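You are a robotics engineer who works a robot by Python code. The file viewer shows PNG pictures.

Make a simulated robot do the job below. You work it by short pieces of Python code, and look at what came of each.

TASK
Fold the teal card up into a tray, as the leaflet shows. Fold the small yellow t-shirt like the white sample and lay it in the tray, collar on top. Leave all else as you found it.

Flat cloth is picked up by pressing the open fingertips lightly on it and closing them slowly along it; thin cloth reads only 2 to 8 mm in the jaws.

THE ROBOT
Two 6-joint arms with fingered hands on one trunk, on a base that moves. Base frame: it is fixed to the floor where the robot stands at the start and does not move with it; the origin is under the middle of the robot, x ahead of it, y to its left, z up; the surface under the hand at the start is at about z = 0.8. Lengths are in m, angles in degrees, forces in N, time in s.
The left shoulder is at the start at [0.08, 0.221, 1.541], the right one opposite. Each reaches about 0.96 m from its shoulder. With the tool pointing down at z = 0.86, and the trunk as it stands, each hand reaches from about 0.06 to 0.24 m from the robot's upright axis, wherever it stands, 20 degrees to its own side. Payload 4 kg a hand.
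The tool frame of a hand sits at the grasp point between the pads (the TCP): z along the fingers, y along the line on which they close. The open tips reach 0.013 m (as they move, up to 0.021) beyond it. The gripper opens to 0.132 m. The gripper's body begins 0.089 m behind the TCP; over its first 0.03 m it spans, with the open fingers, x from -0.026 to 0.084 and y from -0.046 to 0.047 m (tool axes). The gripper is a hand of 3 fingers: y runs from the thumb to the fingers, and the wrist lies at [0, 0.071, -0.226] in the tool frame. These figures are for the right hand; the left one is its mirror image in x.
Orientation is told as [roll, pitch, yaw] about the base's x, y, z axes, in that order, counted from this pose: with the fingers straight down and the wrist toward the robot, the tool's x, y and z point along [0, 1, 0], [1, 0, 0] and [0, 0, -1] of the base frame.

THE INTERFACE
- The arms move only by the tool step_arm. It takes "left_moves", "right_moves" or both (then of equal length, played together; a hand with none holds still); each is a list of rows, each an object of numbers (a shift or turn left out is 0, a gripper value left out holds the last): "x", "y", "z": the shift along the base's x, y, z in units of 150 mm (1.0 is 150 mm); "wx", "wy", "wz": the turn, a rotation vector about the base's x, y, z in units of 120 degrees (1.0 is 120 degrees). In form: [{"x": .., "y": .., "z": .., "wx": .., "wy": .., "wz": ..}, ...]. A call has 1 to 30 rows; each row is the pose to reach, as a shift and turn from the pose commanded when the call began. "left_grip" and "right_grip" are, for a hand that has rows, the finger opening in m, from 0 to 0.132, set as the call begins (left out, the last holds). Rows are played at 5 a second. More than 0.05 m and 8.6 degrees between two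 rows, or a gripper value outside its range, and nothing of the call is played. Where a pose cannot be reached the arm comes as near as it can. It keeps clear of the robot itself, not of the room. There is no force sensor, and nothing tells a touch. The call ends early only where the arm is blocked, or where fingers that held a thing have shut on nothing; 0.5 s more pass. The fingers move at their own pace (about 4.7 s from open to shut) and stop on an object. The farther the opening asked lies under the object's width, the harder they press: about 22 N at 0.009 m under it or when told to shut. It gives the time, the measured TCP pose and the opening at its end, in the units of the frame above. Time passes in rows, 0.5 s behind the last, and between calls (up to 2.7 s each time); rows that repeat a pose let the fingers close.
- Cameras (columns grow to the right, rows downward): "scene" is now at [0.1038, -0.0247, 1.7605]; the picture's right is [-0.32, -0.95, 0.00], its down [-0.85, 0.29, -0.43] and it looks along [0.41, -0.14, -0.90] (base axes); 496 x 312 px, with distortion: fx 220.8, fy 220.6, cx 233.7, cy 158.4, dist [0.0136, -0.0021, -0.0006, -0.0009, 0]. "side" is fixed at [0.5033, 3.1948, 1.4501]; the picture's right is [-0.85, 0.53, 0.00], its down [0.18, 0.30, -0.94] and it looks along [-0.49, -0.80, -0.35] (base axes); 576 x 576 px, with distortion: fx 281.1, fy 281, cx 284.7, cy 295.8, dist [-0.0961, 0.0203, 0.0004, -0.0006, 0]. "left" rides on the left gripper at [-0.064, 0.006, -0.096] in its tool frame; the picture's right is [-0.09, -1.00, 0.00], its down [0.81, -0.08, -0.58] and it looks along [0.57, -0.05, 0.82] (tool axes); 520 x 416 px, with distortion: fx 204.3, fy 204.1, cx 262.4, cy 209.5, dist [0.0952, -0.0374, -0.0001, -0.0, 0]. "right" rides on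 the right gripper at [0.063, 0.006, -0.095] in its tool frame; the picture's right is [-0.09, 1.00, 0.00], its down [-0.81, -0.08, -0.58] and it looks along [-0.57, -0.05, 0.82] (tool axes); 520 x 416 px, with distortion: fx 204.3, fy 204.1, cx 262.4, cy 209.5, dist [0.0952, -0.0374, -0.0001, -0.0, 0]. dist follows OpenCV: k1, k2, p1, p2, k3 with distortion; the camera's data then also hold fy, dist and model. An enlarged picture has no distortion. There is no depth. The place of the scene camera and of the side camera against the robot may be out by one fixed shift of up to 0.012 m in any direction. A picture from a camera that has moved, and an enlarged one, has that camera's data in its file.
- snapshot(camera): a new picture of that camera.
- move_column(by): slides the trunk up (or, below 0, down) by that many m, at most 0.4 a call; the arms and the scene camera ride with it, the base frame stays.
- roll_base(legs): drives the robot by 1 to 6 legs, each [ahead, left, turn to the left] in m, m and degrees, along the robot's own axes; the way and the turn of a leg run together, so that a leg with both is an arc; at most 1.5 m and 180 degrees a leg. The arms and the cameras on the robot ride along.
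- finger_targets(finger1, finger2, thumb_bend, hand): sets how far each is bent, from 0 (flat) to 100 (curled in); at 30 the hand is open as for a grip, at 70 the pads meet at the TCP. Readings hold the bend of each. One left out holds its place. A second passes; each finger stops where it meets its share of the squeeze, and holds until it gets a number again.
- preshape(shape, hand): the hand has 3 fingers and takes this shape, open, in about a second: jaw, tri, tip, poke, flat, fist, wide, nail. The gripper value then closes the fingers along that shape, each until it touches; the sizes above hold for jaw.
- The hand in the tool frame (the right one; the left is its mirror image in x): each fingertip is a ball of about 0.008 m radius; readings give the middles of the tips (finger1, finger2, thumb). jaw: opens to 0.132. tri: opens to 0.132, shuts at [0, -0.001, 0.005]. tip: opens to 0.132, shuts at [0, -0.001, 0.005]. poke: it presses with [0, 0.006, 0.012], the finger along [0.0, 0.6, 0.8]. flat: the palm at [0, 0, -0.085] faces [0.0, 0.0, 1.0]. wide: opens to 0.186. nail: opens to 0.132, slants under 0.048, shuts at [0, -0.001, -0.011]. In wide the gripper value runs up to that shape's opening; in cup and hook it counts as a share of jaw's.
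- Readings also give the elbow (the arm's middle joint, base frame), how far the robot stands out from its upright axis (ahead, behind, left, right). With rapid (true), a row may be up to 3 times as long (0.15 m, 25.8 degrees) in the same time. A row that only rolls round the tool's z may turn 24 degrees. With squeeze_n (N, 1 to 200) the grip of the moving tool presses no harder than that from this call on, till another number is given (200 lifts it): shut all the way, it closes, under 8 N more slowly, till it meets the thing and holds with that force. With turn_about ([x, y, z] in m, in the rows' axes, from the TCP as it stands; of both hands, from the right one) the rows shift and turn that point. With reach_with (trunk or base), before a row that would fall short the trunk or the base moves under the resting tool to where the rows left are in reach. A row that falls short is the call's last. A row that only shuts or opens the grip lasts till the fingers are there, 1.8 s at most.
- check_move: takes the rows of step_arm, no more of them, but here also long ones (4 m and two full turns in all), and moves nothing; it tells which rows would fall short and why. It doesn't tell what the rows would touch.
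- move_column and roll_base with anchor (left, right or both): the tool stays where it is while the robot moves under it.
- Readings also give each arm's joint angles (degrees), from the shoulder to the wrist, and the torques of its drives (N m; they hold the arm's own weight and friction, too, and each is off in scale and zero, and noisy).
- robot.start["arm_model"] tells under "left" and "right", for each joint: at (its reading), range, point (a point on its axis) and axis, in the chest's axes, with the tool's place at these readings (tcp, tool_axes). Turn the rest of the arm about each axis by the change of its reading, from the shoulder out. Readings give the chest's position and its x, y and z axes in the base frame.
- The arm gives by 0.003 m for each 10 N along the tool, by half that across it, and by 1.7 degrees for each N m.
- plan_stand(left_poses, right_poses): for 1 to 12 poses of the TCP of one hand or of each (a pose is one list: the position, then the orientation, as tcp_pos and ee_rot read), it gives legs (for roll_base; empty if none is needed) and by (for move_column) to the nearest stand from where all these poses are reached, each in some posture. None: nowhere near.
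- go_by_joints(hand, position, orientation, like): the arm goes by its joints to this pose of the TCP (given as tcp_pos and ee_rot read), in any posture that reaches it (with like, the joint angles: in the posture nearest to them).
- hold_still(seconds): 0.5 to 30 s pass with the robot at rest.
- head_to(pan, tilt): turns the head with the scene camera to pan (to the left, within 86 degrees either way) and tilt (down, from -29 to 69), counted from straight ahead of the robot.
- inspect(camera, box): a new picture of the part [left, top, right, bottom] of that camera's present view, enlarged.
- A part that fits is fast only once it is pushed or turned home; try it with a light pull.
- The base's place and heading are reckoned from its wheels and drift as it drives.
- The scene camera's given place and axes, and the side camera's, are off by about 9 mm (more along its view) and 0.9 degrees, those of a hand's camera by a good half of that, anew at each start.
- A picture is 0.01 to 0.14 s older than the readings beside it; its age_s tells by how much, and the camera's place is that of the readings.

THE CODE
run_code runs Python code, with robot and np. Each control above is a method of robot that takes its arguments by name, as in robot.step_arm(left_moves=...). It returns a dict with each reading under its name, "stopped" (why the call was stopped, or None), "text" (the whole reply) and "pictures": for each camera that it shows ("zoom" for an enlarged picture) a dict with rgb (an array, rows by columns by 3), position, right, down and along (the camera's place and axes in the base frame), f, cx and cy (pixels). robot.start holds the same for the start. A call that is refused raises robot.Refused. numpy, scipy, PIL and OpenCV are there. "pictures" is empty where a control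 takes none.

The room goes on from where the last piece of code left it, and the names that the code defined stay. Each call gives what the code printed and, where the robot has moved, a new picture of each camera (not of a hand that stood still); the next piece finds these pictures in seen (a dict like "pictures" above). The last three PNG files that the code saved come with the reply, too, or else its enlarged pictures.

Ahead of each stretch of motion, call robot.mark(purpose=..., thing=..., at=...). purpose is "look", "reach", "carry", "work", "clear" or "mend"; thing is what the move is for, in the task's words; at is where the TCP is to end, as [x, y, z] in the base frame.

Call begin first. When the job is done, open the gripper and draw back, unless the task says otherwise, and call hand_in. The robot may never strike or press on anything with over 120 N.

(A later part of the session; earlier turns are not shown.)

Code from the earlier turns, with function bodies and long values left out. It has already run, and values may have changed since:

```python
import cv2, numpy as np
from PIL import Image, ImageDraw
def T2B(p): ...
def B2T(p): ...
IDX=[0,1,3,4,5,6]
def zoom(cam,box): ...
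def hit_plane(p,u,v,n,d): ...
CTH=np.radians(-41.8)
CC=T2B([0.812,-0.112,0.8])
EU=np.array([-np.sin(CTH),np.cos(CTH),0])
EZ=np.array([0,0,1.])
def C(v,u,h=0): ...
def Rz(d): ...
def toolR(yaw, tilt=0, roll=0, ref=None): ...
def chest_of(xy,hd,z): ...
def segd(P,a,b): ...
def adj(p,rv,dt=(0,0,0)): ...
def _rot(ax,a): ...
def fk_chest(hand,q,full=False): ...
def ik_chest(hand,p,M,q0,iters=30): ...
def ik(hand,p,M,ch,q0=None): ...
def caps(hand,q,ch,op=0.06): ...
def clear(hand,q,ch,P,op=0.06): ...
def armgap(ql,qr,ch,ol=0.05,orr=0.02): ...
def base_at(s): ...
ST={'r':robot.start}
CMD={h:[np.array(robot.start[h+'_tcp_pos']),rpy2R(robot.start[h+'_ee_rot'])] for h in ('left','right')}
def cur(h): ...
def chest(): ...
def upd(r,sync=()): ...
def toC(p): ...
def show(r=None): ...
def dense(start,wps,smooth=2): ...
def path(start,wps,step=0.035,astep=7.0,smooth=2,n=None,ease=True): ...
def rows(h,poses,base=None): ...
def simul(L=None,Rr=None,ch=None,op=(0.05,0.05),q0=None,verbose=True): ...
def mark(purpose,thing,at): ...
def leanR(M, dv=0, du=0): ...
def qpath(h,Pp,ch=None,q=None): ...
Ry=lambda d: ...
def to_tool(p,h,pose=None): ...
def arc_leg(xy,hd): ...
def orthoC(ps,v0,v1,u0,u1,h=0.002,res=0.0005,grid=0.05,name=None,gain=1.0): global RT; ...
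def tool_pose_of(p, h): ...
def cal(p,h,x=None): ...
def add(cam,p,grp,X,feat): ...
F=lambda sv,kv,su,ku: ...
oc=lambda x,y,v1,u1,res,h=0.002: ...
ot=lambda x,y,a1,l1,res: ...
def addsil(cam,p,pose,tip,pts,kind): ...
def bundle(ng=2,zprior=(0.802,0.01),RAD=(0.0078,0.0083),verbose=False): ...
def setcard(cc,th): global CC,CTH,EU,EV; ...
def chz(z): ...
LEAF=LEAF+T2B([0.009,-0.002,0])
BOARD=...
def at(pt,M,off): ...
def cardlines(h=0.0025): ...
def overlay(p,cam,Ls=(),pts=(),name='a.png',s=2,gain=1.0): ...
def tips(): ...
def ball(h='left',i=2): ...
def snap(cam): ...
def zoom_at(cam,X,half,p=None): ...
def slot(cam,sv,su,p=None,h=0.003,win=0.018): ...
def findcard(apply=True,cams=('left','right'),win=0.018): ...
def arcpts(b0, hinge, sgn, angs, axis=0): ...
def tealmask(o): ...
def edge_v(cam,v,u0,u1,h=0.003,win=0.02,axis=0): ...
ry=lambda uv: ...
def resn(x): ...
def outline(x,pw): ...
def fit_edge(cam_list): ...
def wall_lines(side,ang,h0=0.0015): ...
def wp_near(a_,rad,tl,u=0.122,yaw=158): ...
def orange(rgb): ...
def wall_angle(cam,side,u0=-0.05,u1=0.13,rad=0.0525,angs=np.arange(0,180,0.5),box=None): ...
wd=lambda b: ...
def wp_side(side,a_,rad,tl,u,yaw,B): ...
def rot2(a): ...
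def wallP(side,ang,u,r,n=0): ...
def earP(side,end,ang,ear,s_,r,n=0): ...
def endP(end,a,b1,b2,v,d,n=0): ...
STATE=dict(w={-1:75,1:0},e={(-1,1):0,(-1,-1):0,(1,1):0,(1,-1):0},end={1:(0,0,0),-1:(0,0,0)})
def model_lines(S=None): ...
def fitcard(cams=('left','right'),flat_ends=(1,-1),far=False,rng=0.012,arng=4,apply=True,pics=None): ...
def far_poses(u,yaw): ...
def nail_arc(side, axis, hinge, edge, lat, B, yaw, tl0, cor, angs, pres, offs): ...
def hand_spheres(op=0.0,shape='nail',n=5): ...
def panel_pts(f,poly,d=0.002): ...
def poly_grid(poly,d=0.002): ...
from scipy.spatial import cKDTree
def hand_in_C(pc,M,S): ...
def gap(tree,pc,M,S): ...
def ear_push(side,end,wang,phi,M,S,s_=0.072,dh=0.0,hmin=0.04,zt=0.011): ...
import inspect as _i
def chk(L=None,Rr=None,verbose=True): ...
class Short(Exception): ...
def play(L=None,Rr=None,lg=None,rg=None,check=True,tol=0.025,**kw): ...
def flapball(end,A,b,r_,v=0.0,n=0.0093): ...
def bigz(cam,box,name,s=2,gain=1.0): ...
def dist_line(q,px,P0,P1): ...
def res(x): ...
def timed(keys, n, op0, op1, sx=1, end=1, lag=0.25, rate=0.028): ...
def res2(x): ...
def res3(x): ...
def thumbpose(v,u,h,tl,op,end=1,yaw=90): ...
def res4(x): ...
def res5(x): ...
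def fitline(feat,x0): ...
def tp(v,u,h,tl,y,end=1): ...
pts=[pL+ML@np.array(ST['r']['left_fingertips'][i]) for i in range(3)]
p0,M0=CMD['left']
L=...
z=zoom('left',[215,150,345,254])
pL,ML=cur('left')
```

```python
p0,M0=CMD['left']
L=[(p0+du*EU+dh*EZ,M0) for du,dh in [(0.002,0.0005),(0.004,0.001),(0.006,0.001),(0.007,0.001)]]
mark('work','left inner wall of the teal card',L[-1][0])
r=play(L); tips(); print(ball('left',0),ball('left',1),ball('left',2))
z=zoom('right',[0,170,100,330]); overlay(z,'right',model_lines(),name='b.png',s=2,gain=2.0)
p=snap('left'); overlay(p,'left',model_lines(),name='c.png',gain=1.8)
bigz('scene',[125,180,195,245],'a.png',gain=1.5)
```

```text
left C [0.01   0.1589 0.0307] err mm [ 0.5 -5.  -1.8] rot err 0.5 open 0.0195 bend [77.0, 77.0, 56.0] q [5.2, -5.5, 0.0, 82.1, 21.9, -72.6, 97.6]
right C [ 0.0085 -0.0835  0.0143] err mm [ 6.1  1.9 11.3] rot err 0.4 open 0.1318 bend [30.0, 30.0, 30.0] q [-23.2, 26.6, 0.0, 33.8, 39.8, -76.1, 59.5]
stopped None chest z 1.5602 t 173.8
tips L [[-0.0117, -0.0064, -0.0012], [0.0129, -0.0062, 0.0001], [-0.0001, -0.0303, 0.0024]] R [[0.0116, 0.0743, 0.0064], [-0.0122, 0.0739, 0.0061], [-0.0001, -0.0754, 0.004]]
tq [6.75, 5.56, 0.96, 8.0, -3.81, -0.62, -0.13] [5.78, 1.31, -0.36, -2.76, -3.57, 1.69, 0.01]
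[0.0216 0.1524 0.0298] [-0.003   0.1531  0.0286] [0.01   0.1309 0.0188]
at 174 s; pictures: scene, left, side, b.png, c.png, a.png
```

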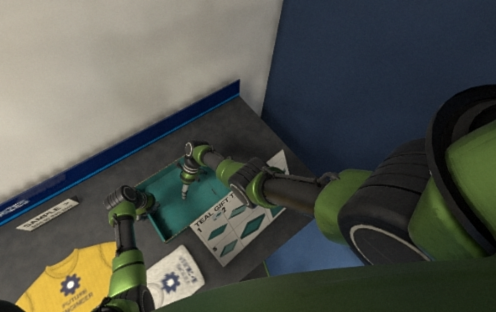

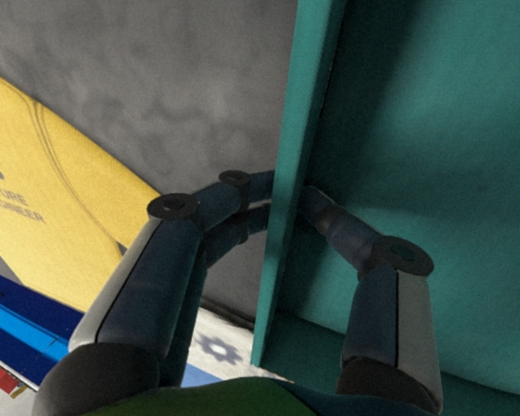

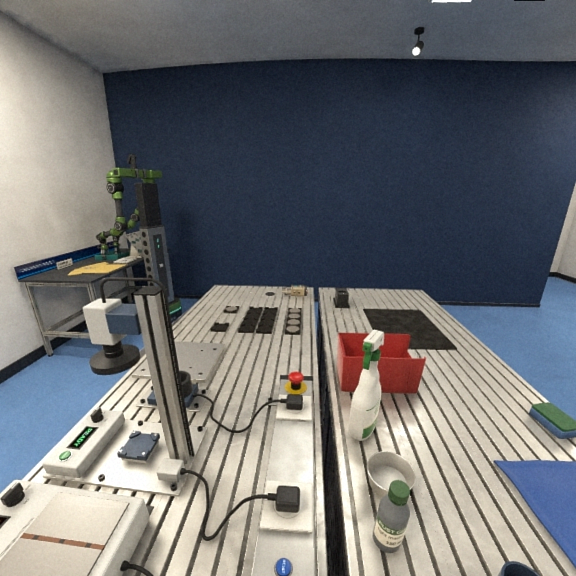

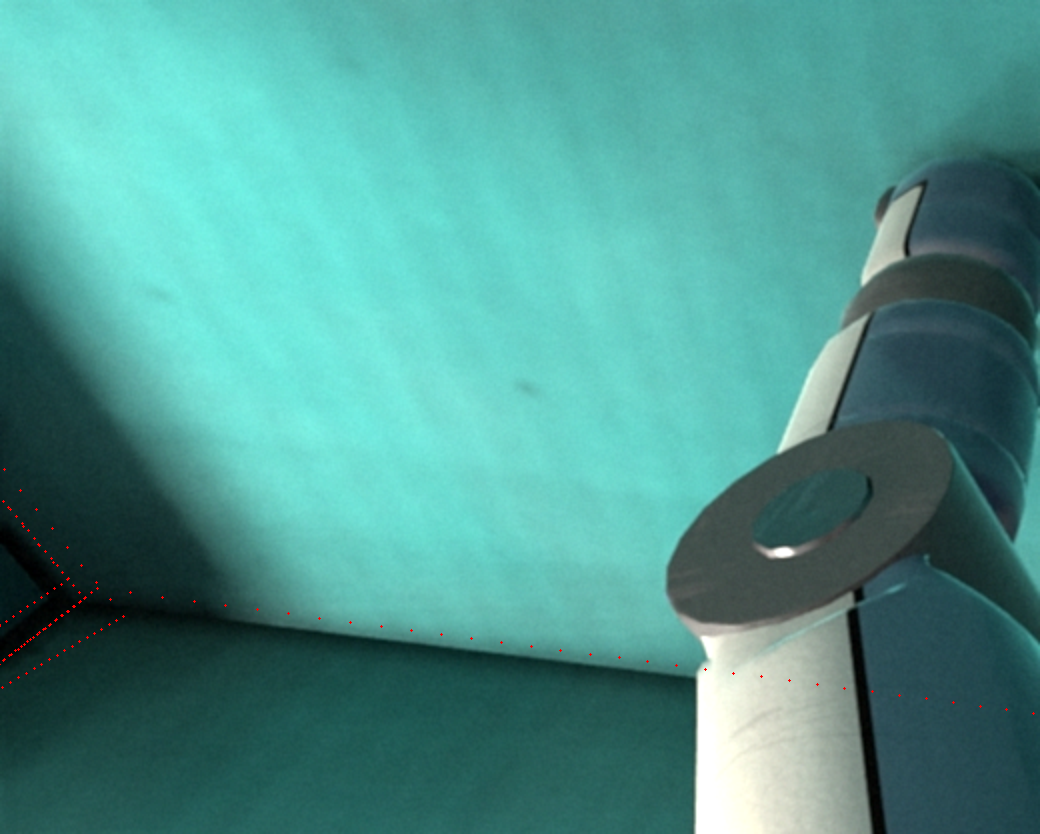

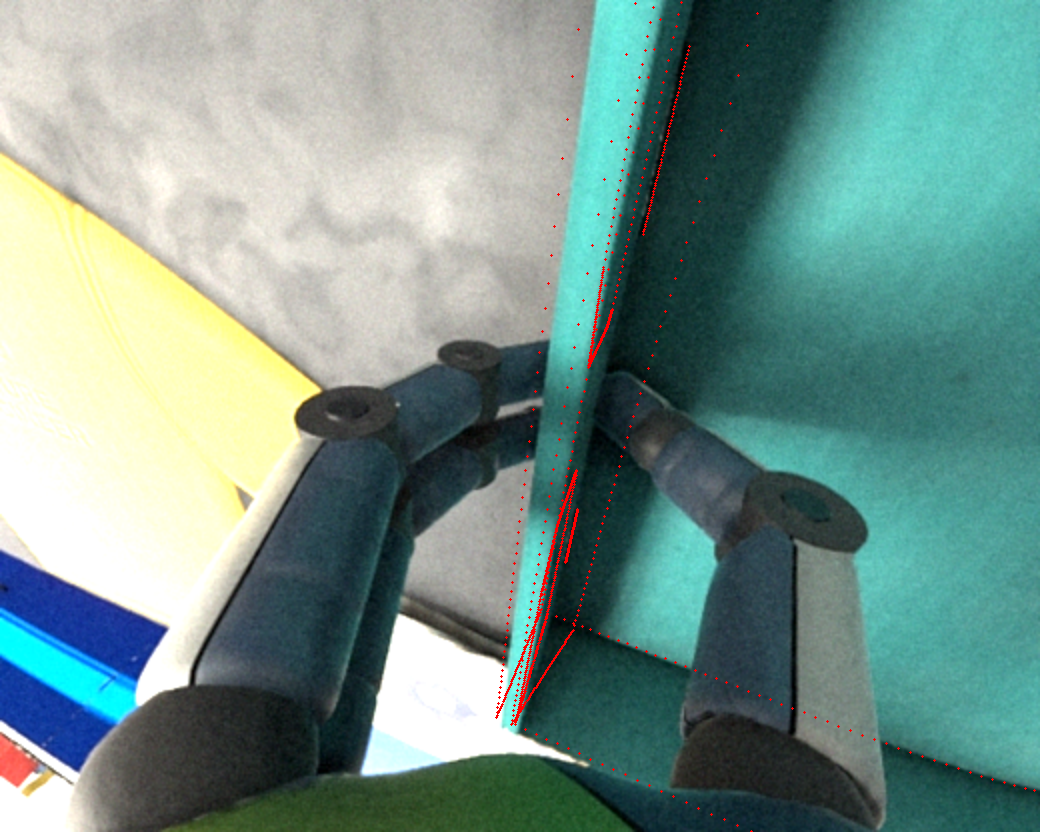

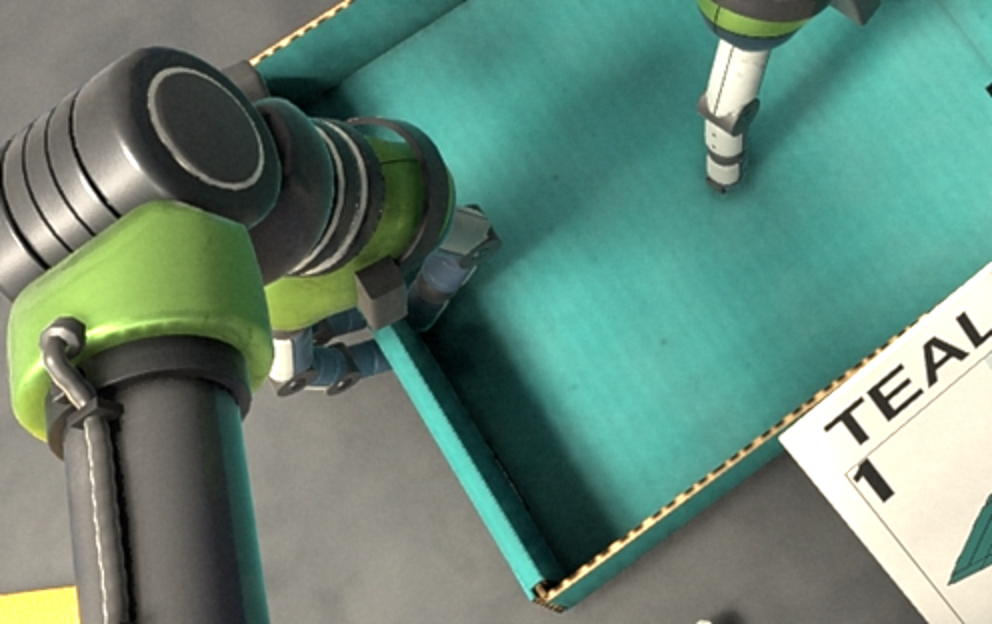

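```python
p0,M0=CMD['left']
L=[(p0+du*EU+dh*EZ,toolR(90,t_)) for du,dh,t_ in [(0,-0.004,-20),(-0.001,-0.008,-21),(-0.002,-0.011,-22),(-0.003,-0.013,-22)]]
mark('work','left inner wall of the teal card',L[-1][0])
r=play(L); tips(); print(ball('left',0),ball('left',1),ball('left',2)); print([l for l in r['text'].split('\n') if not l.startswith(('left_','right_'))])
z=zoom('right',[0,240,50,310]); overlay(z,'right',[],name='b.png',s=2,gain=3.0)
bigz('left',[270,30,390,130],'c.png',gain=3)
bigz('scene',[148,212,176,244],'a.png',gain=2.5)
```

```text
left C [0.0102 0.1558 0.0245] err mm [ 0.7 -5.1  5. ] rot err 1.2 open 0.0195 bend [76.0, 76.0, 56.0] q [3.0, -4.5, 0.0, 79.8, 19.5, -71.0, 99.7]
right C [ 0.0082 -0.0831  0.0137] err mm [ 5.8  2.3 10.7] rot err 0.6 open 0.1318 bend [29.0, 30.0, 30.0] q [-23.2, 26.9, 0.0, 33.0, 39.9, -75.7, 59.1]
stopped None chest z 1.5603 t 175.4
tips L [[-0.0123, -0.0033, 0.0], [0.0114, -0.0037, -0.0003], [-0.0001, -0.0254, 0.0009]] R [[0.0124, 0.0756, 0.0049], [-0.0118, 0.0744, 0.0051], [-0.0001, -0.0738, 0.0047]]
tq [4.86, 2.55, 0.54, 2.51, -2.52, 0.23, -0.44] [5.76, 1.22, -0.21, -2.54, -3.34, 0.86, 0.35]
[0.0225 0.1526 0.0234] [-0.0012  0.1522  0.0234] [0.0102 0.1323 0.0146]
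['clock: 175.4', "left joints allow a turn about the tool's z of: [290.0, -50.0]", 'trunk travel left (down, up): [-0.813, 0.027]', 'robot x, y, heading: [0.1927, -0.2163, -53.7]', 'stands out: [0.57, 0.29, 0.3, 0.32]', 'chest position: [0.1882, -0.2101, 1.5603]', 'chest axes: [[0.5926, -0.8055, 0.0011], [0.8055, 0.5926, 0.0001], [-0.0007, 0.0008, 1.0]]', 'head pan, tilt: [-18.7, 64.2]']
at 175 s; pictures: scene, left, side, b.png, c.png, a.png
```

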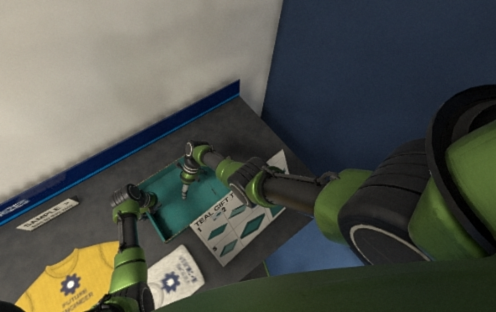

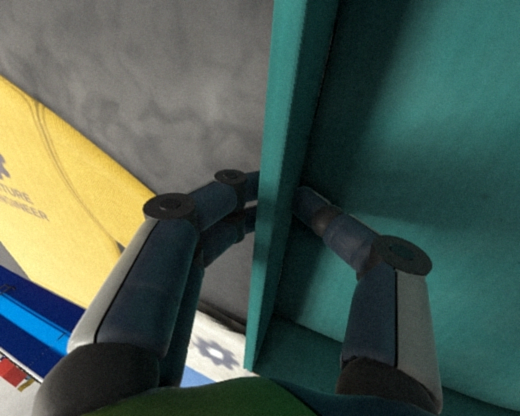

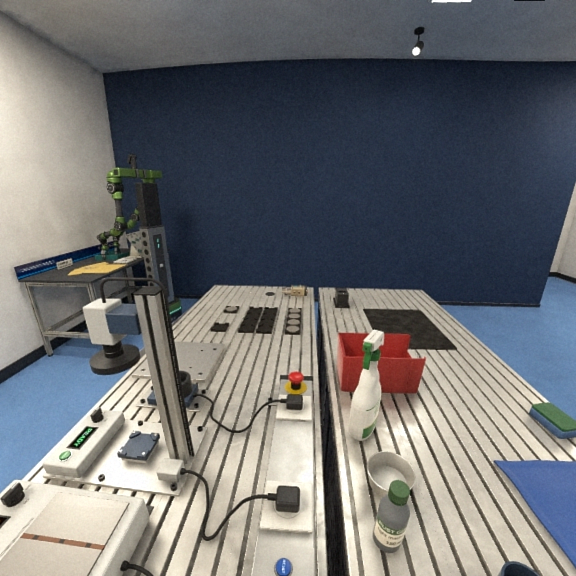

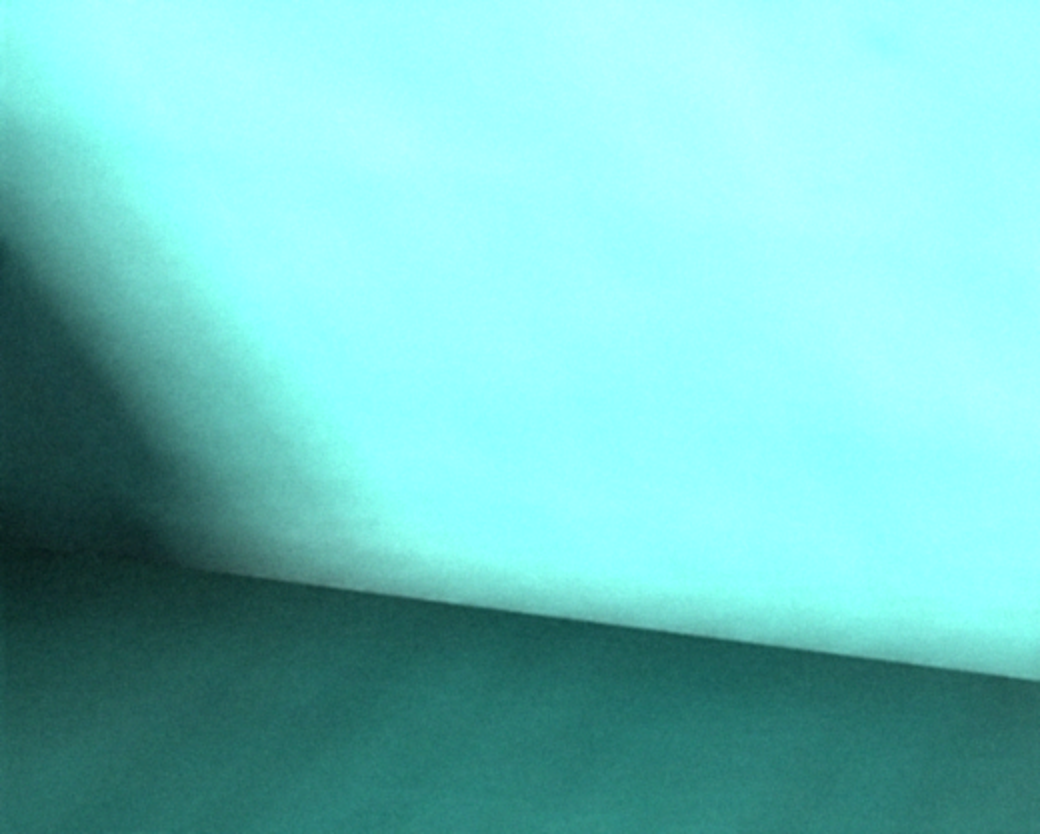

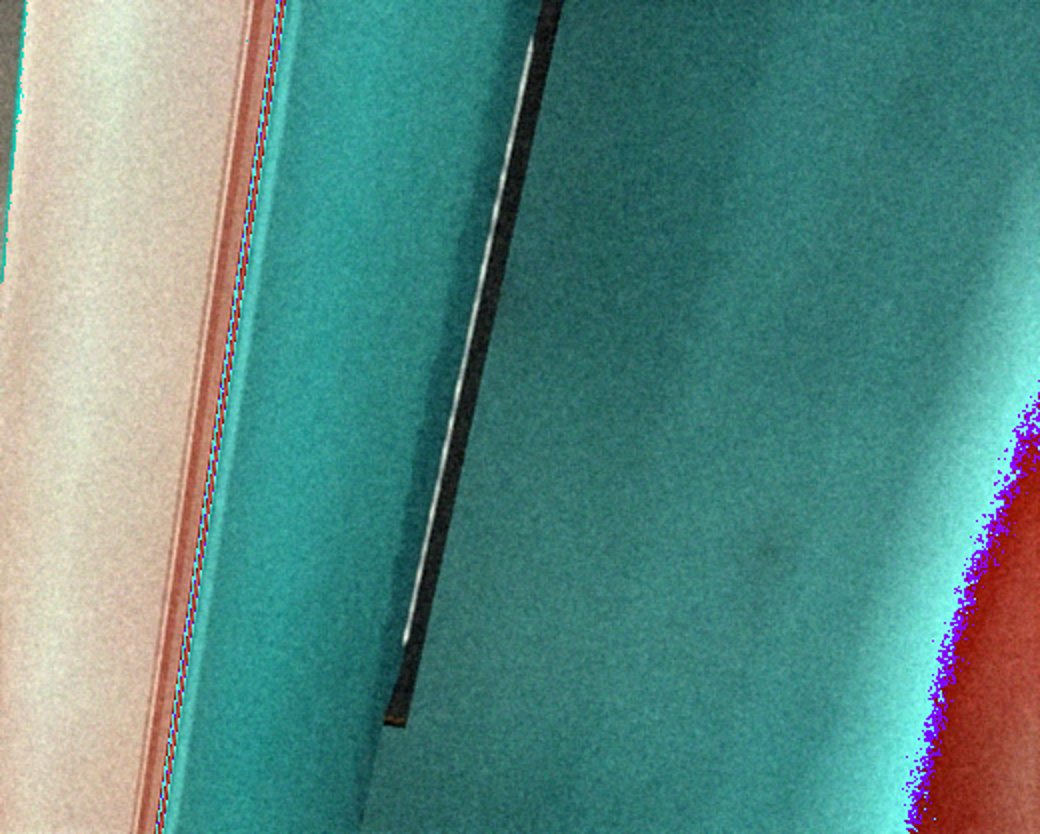

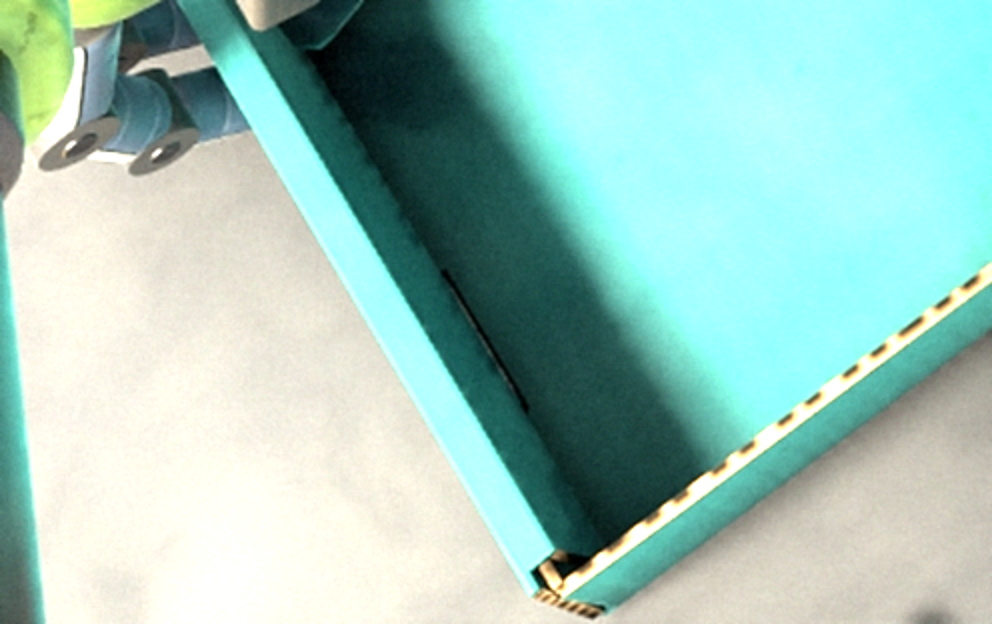

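```python
def bigz(cam,box,name,s=2,gain=1.0):
    z=zoom(cam,box); im=np.clip(z['rgb']*float(gain),0,255).astype(np.uint8); Image.fromarray(im).resize((int(im.shape[1]*s),int(im.shape[0]*s)),Image.BICUBIC).save(name); return z
STATE['end'][1]=(90,90,90)
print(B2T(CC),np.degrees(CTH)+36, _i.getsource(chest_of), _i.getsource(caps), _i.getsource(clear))
keepC=(CC.copy(),CTH)
def rkeys():
    BFr=np.array([0,0.03,-0.01])
    return [('farear',(C(0.195,-0.213,0.029),toolR(-110))),('nearear',(C(-0.19,-0.213,0.03),toolR(-90,0,20))),('nearear2',(C(-0.09,-0.097,0.03),toolR(-90))),
     ('nail',at(C(0,-0.265,0.008),toolR(-90,12),BFr)),('lift',at(C(0,-0.23,0.05),toolR(-90,-16),BFr)),('t55',at(C(0,-0.14,0.078),toolR(-90,55),np.array([0,0.014,-0.01]))),('t45',at(C(0,-0.16,0.035),toolR(-90,45),BFr)),('sq',(C(0,-0.16,0.02),toolR(-90,-20)))]
for da,dl in [(0,0),(0.05,0),(0.08,0),(0.08,0.08),(0.05,0.12)]:
    setcard(keepC[0]+da*(T2B([1,0,0])-T2B([0,0,0]))+dl*(T2B([0,1,0])-T2B([0,0,0])),keepC[1])
    print('shift',da,dl)
    for nm,(p_,M_) in rkeys():
        qq,ok=ik('right',p_,M_,chest(),np.array([-20,20,0,50,-45,-80,-80.]))
        print('  ',nm,ok,qq[IDX].round(0),clear('right',qq,chest(),LEAF,0.03),clear('right',qq,chest(),BOARD,0.03))
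setcard(*keepC)
```

```text
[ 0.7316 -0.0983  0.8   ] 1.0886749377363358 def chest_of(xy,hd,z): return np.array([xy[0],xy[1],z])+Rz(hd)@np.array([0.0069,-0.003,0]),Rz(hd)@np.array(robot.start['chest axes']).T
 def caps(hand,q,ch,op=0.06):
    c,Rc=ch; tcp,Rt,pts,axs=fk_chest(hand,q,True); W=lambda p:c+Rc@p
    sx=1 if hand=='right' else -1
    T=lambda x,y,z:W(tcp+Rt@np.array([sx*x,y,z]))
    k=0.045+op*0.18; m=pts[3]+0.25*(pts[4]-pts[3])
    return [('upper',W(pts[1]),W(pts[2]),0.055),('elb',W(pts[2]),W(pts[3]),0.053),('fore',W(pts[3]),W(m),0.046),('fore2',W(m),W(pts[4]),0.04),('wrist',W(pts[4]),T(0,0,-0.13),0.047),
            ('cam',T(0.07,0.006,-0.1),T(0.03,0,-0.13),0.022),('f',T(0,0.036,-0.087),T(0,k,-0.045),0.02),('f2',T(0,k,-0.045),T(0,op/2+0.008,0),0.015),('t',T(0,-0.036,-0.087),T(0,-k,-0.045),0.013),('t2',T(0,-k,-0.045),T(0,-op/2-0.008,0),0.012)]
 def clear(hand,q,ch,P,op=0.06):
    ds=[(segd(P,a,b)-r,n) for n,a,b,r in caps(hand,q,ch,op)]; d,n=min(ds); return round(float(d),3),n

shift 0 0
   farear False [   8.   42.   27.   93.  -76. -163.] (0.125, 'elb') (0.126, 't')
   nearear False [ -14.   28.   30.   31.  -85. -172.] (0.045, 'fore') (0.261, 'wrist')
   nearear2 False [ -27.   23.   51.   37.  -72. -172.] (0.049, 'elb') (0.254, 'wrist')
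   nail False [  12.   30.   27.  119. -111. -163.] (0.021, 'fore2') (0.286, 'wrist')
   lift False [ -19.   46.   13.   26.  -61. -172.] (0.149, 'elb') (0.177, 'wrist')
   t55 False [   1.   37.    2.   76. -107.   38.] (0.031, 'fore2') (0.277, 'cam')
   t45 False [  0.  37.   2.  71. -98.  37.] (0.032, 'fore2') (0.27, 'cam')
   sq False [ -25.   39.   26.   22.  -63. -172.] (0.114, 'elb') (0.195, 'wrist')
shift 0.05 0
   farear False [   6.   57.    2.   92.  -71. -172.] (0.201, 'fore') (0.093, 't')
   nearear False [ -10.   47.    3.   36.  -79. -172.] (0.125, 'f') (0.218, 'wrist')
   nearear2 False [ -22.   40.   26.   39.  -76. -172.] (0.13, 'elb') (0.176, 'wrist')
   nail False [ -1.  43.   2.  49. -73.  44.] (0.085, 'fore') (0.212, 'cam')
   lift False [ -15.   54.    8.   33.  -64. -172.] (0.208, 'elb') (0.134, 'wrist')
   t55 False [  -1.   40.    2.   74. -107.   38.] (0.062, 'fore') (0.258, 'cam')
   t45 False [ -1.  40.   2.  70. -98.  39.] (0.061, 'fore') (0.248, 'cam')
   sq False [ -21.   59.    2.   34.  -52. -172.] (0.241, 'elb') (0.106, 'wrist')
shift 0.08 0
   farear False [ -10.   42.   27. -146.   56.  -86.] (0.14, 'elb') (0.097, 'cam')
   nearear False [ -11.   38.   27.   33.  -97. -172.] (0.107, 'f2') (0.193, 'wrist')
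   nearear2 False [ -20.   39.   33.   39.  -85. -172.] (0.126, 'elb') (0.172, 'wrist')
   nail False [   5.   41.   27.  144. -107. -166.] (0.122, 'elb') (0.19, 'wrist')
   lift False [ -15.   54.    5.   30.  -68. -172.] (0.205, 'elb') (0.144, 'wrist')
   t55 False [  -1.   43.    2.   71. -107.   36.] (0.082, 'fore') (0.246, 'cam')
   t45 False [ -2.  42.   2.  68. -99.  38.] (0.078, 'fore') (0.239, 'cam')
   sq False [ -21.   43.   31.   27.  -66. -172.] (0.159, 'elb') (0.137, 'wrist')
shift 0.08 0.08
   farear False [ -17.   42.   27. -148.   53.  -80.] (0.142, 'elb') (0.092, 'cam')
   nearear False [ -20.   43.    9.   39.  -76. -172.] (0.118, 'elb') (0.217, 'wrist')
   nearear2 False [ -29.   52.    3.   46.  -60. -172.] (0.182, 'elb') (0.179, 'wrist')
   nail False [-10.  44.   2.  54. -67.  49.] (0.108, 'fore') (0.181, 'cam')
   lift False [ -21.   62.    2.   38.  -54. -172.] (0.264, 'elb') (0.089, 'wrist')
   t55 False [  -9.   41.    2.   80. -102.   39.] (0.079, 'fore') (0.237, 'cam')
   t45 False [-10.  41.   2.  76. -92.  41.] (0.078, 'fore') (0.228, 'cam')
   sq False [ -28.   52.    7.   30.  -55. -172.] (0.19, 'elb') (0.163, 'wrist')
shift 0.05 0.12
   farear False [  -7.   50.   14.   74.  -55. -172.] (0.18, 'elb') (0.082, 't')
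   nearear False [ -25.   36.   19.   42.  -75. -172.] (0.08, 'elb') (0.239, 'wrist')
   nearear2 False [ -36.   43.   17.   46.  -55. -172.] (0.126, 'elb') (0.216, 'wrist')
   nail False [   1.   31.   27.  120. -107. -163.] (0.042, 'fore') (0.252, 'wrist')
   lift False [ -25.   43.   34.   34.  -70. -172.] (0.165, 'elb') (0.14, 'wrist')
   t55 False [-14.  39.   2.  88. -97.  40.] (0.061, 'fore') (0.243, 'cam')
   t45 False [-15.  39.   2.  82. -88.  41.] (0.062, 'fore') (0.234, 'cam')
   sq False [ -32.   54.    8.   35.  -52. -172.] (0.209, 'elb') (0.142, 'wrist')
at 175 s; pictures: none, as the robot has not moved
```

```python
print(B2T(np.array([0.1927,-0.2163,0.8])))
DA=T2B([1,0,0])-T2B([0,0,0]); DL=T2B([0,1,0])-T2B([0,0,0])
def evalcfg(da,dl,ba,bl,hd,z,verbose=False):
    setcard(keepC[0]+da*DA+dl*DL,keepC[1]); ch=chest_of(T2B([ba,bl,0])[:2],hd-36,z); out=[]; allok=True; cm=1; jm=0
    for nm,(p_,M_) in rkeys():
        qq,ok=ik('right',p_,M_,ch,np.array([-20,20,0,50,45,-80,75.])); c=clear('right',qq,ch,LEAF,0.03)
        allok&=bool(ok and qq[3]>12 and qq[1]>-20); cm=min(cm,c[0]); out.append((nm,ok,qq[IDX].round(0),c))
    ql,ok=ik('left',C(0,0.06,0.01),toolR(50),ch,np.array([10,10,0,60,40,-75,60.])); allok&=bool(ok and ql[3]>12)
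    setcard(*keepC)
    if verbose:
        for o in out: print('  ',*o)
        print('   left',ok,ql[IDX].round(0))
    return allok,cm
print(evalcfg(0,0,0.283,-0.062,-17.7,1.56,True))
for da,dl in [(0,0),(0.05,0),(0.05,0.1)]:
  for ba,bl,hd in [(0.283,-0.062,-17.7),(0.31,-0.062,0),(0.295,-0.062,10),(0.283,-0.062,17),(0.283,0.05,17),(0.31,0.05,0)]:
    print(da,dl,ba,bl,hd,[evalcfg(da,dl,ba,bl,hd,z_) for z_ in (1.56,1.51,1.46)])
```

```text
[ 0.283  -0.0617  0.8   ]
   farear False [-11.  50.   2.  45. -51.  75.] (0.16, 'elb')
   nearear True [  -3.   -2.   73.   34. -100.   79.] (-0.038, 'fore2')
   nearear2 True [-23.  -1.  75.  41. -75.  83.] (-0.021, 'fore2')
   nail False [  1.  35.  12.  50. -77.  45.] (0.039, 'fore')
   lift True [-17.  14.  59.  25. -75.  81.] (0.013, 'fore')
   t55 False [   1.   25.   27.   81. -109.   51.] (-0.003, 'fore')
   t45 False [  -0.   25.   27.   73. -101.   49.] (-0.002, 'fore')
   sq True [-24.  15.  55.  21. -69.  88.] (0.011, 'fore')
   left True [  1.   2.  68.  37. -88.  61.]
(False, -0.038)
0 0 0.283 -0.062 -17.7 [(False, -0.038), (False, -0.035), (False, -0.044)]
0 0 0.31 -0.062 0 [(False, -0.037), (False, -0.043), (False, -0.051)]
0 0 0.295 -0.062 10 [(False, -0.035), (False, -0.048), (False, -0.049)]
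0 0 0.283 -0.062 17 [(False, -0.032), (False, -0.051), (False, -0.049)]
0 0 0.283 0.05 17 [(False, -0.027), (False, -0.037), (False, -0.052)]
0 0 0.31 0.05 0 [(False, -0.032), (False, -0.035), (False, -0.052)]
0.05 0 0.283 -0.062 -17.7 [(False, -0.02), (False, -0.04), (False, -0.043)]
0.05 0 0.31 -0.062 0 [(False, -0.022), (False, -0.036), (False, -0.048)]
0.05 0 0.295 -0.062 10 [(False, -0.02), (False, -0.035), (False, -0.048)]
0.05 0 0.283 -0.062 17 [(False, -0.018), (False, -0.035), (False, -0.049)]
0.05 0 0.283 0.05 17 [(False, -0.011), (False, -0.038), (False, -0.05)]
0.05 0 0.31 0.05 0 [(False, -0.014), (False, -0.036), (False, -0.05)]
0.05 0.1 0.283 -0.062 -17.7 [(False, -0.019), (False, -0.035), (False, -0.049)]
0.05 0.1 0.31 -0.062 0 [(False, -0.022), (False, -0.04), (True, -0.05)]
0.05 0.1 0.295 -0.062 10 [(False, -0.02), (True, -0.037), (True, -0.049)]
0.05 0.1 0.283 -0.062 17 [(False, -0.019), (True, -0.035), (True, -0.049)]
0.05 0.1 0.283 0.05 17 [(False, -0.014), (False, -0.035), (False, -0.051)]
0.05 0.1 0.31 0.05 0 [(False, -0.018), (False, -0.035), (False, -0.051)]
at 175 s; pictures: none, as the robot has not moved
```

```python
print(LEAF.shape,BOARD.shape,B2T(LEAF).min(0) if False else '', np.array([B2T(x) for x in LEAF]).min(0),np.array([B2T(x) for x in LEAF]).max(0))
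LT=np.array([B2T(x) for x in LEAF]); low=LT[LT[:,2]<0.98]; ltree=cKDTree(low[:,:2])
def outl():
    P=[(-0.14,0.147),(0.14,0.147),(0.155,-0.14),(0.153,-0.25),(0.131,-0.258),(-0.131,-0.258),(-0.153,-0.25),(-0.155,-0.14)]
    return np.concatenate([np.linspace(P[i],P[(i+1)%8],15) for i in range(8)])
OUT=outl()
def tray_T(ha,hl,ang):
    # hand at the closed end's middle; ang: tray's turn from now
    Rm=Rz(ang)[:2,:2]; return (OUT-[0,0.141])@Rm.T+[ha,hl]
def tclear(ha,hl,ang):
    P=tray_T(ha,hl,ang); return round(ltree.query(P)[0].min(),3),round(1.062-P[:,0].max(),3)
def handpose(ha,hl,z,ang,yaw,tl): return (T2B([ha,hl,z]),toolR(yaw+ang,tl,ref=-36))
print('left cw')
KL=[(0.732,0.043,0.83,1),(0.78,0.12,0.90,0),(0.83,0.24,0.92,-15),(0.88,0.27,0.92,-45),(0.90,0.17,0.92,-90),(0.86,0.0,0.92,-135),(0.79,-0.15,0.90,-170),(0.76,-0.245,0.83,-180)]
for zc in (1.56,1.5):
  ch=chest_of([0.1927,-0.2163],-53.7,zc); q=np.array([15,-5,0,80,50,-80,80.])
  for k in KL:
    q,ok=ik('left',*handpose(*k,90,15),ch,q); print(zc,k,ok,q[IDX].round(0),tclear(k[0],k[1],k[3]),clear('left',q,ch,LEAF,0.01))
print('right ccw')
KR=[(0.732,0.043,0.83,1),(0.73,0.06,0.90,8),(0.66,0.11,0.92,30),(0.59,0.12,0.92,60),(0.58,0.10,0.92,90),(0.63,0.02,0.92,130),(0.73,-0.10,0.90,165),(0.76,-0.245,0.83,180)]
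for zc in (1.56,1.5,1.45):
  ch=chest_of([0.1927,-0.2163],-53.7,zc); q=np.array([0,25,0,40,40,-75,70.])
  for k in KR:
    q,ok=ik('right',*handpose(*k,-90,-15),ch,q); print(zc,k,ok,q[IDX].round(0),tclear(k[0],k[1],k[3]),clear('right',q,ch,LEAF,0.01))
```

```text
(800, 3) (2442, 3)  [ 0.387 -0.513  0.8  ] [ 0.574 -0.08   1.062]
left cw
1.56 (0.732, 0.043, 0.83, 1) True [ 27.  -6.  76.  55. -85.  69.] (np.float64(0.073), np.float64(0.17)) (0.169, 'elb')
1.56 (0.78, 0.12, 0.9, 0) True [  37.    0.   82.   52. -101.   72.] (np.float64(0.12), np.float64(0.127)) (0.2, 'elb')
1.56 (0.83, 0.24, 0.92, -15) False [  47.   21.   58.   41. -115.   52.] (np.float64(0.09), np.float64(0.095)) (0.273, 'upper')
1.56 (0.88, 0.27, 0.92, -45) False [  41.   52.    4.   18. -107.   18.] (np.float64(0.128), np.float64(0.079)) (0.414, 'upper')
1.56 (0.9, 0.17, 0.92, -90) False [  22.   52.    4.   -4. -109.   -4.] (np.float64(0.103), np.float64(0.156)) (0.364, 'elb')
1.56 (0.86, 0.0, 0.92, -135) False [  -3.  124.    2. -122. -115.  172.] (np.float64(0.171), np.float64(0.099)) (0.494, 'upper')
1.56 (0.79, -0.15, 0.9, -170) False [ -20.  124.    2.  -67. -109.  172.] (np.float64(0.138), np.float64(0.133)) (0.494, 'upper')
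1.56 (0.76, -0.245, 0.83, -180) False [-36. 124.   2. -91. -76. 172.] (np.float64(0.115), np.float64(0.147)) (0.494, 'upper')
1.5 (0.732, 0.043, 0.83, 1) True [ 27. -10.  90.  54. -91.  78.] (np.float64(0.073), np.float64(0.17)) (0.164, 'elb')
1.5 (0.78, 0.12, 0.9, 0) True [  37.   -1.   93.   54. -107.   80.] (np.float64(0.12), np.float64(0.127)) (0.18, 'upper')
1.5 (0.83, 0.24, 0.92, -15) False [  47.   19.   72.   46. -115.   61.] (np.float64(0.09), np.float64(0.095)) (0.24, 'upper')
1.5 (0.88, 0.27, 0.92, -45) False [  42.   39.   38.   22. -115.   27.] (np.float64(0.128), np.float64(0.079)) (0.321, 'upper')
1.5 (0.9, 0.17, 0.92, -90) False [  22.   43.   32.   -5. -115.   -6.] (np.float64(0.103), np.float64(0.156)) (0.285, 'upper')
1.5 (0.86, 0.0, 0.92, -135) False [  -5.   32.   53.  -26. -115.  -32.] (np.float64(0.171), np.float64(0.099)) (0.152, 'upper')
1.5 (0.79, -0.15, 0.9, -170) False [ -28.   30.   50.  -34. -115.  -42.] (np.float64(0.138), np.float64(0.133)) (0.08, 'elb')
1.5 (0.76, -0.245, 0.83, -180) False [ -38.   51.    2.  -26. -101.  -26.] (np.float64(0.115), np.float64(0.147)) (0.105, 'fore')
right ccw
1.56 (0.732, 0.043, 0.83, 1) False [-55.  35.  27.  24. -49. 113.] (np.float64(0.073), np.float64(0.17)) (0.071, 'fore')
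1.56 (0.73, 0.06, 0.9, 8) True [-56.  35.  38.  24. -62. 111.] (np.float64(0.112), np.float64(0.126)) (0.091, 'elb')
1.56 (0.66, 0.11, 0.92, 30) True [-65.  29.  51.  25. -74. 102.] (np.float64(0.1), np.float64(0.074)) (0.083, 'elb')
1.56 (0.59, 0.12, 0.92, 60) True [-71.  22.  62.  25. -88.  82.] (np.float64(0.086), np.float64(0.057)) (0.085, 'fore')
1.56 (0.58, 0.1, 0.92, 90) True [ -71.   19.   67.   20. -101.   55.] (np.float64(0.095), np.float64(0.083)) (0.079, 'fore')
1.56 (0.63, 0.02, 0.92, 130) True [ -61.   15.   73.    2. -113.    4.] (np.float64(0.169), np.float64(0.034)) (0.058, 'wrist')
1.56 (0.73, -0.1, 0.9, 165) True [-43.  18.  65. -19. -99. -50.] (np.float64(0.105), np.float64(0.083)) (0.051, 'elb')
1.56 (0.76, -0.245, 0.83, 180) True [-25.  20.  50. -26. -75. -74.] (np.float64(0.115), np.float64(0.147)) (0.03, 'fore')
1.5 (0.732, 0.043, 0.83, 1) True [-55.  33.  40.  23. -59. 116.] (np.float64(0.073), np.float64(0.17)) (0.023, 'elb')
1.5 (0.73, 0.06, 0.9, 8) True [-56.  30.  57.  22. -74. 117.] (np.float64(0.112), np.float64(0.126)) (0.036, 'elb')
1.5 (0.66, 0.11, 0.92, 30) True [-65.  27.  65.  24. -85. 106.] (np.float64(0.1), np.float64(0.074)) (0.039, 'elb')
1.5 (0.59, 0.12, 0.92, 60) True [-71.  21.  74.  25. -97.  86.] (np.float64(0.086), np.float64(0.057)) (0.053, 'elb')
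1.5 (0.58, 0.1, 0.92, 90) True [ -71.   18.   78.   21. -111.   58.] (np.float64(0.095), np.float64(0.083)) (0.052, 'fore')
1.5 (0.63, 0.02, 0.92, 130) False [ -61.   14.   84.    2. -115.    4.] (np.float64(0.169), np.float64(0.034)) (0.03, 'fore')
1.5 (0.73, -0.1, 0.9, 165) True [ -43.   16.   78.  -20. -110.  -54.] (np.float64(0.105), np.float64(0.083)) (0.01, 'elb')
1.5 (0.76, -0.245, 0.83, 180) True [-25.  15.  67. -25. -86. -80.] (np.float64(0.115), np.float64(0.147)) (-0.014, 'fore')
1.45 (0.732, 0.043, 0.83, 1) True [-55.  29.  55.  21. -70. 121.] (np.float64(0.073), np.float64(0.17)) (-0.023, 'elb')
1.45 (0.73, 0.06, 0.9, 8) True [-56.  29.  66.  22. -83. 120.] (np.float64(0.112), np.float64(0.126)) (0.0, 'elb')
1.45 (0.66, 0.11, 0.92, 30) True [-65.  27.  74.  24. -92. 110.] (np.float64(0.1), np.float64(0.074)) (0.008, 'elb')
1.45 (0.59, 0.12, 0.92, 60) True [ -71.   21.   82.   26. -105.   90.] (np.float64(0.086), np.float64(0.057)) (0.031, 'elb')
1.45 (0.58, 0.1, 0.92, 90) False [ -71.   19.   86.   23. -115.   62.] (np.float64(0.095), np.float64(0.083)) (0.034, 'fore')
1.45 (0.63, 0.02, 0.92, 130) False [ -61.   15.   93.    2. -115.    4.] (np.float64(0.169), np.float64(0.034)) (0.01, 'fore')
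1.45 (0.73, -0.1, 0.9, 165) False [ -43.   17.   86.  -21. -115.  -57.] (np.float64(0.105), np.float64(0.083)) (-0.021, 'elb')
1.45 (0.76, -0.245, 0.83, 180) True [-25.  14.  77. -25. -95. -84.] (np.float64(0.115), np.float64(0.147)) (-0.045, 'fore')
at 175 s; pictures: none, as the robot has not moved
```

```python
L=[(C(0.010,u_,h_),toolR(90,t_)) for u_,h_,t_ in [(0.155,0.022,-21),(0.150,0.025,-18),(0.146,0.028,-14),(0.143,0.032,-10),(0.142,0.037,-6),(0.142,0.042,-3)]]
mark('clear','left end of the tray',L[-1][0])
r=play(L,lg=0.04); tips(); print(ball('left',0),ball('left',1),ball('left',2))
p=snap('left'); overlay(p,'left',model_lines(),name='b.png',gain=1.8)
bigz('left',[250,30,370,150],'c.png',gain=2.5)
bigz('scene',[125,180,195,245],'a.png',gain=1.8)
```

```text
left C [0.0107 0.1419 0.042 ] err mm [ 0.7 -0.1 -0. ] rot err 0.2 open 0.04 bend [58.0, 58.0, 58.0] q [13.0, -6.6, 0.0, 84.0, 37.8, -76.6, 86.9]
right C [ 0.0085 -0.0836  0.0135] err mm [ 6.1  1.8 10.5] rot err 0.6 open 0.1312 bend [30.0, 30.0, 31.0] q [-23.1, 26.7, 0.0, 33.5, 39.6, -75.9, 59.4]
stopped None chest z 1.5602 t 178.0
tips L [[-0.0122, 0.0279, 0.0048], [0.0118, 0.0278, 0.0054], [0.0004, -0.0287, 0.0048]] R [[0.0124, 0.0736, 0.0056], [-0.0118, 0.0739, 0.0051], [0.0003, -0.0747, 0.004]]
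tq [-0.19, 5.21, 1.23, 7.36, 0.83, 0.21, -0.07] [4.01, 2.49, -0.29, -2.67, -2.53, 1.15, -0.01]
[0.023  0.17   0.0387] [-0.001   0.1699  0.0381] [0.0103 0.1135 0.0357]
at 178 s; pictures: scene, left, side, b.png, c.png, a.png
```

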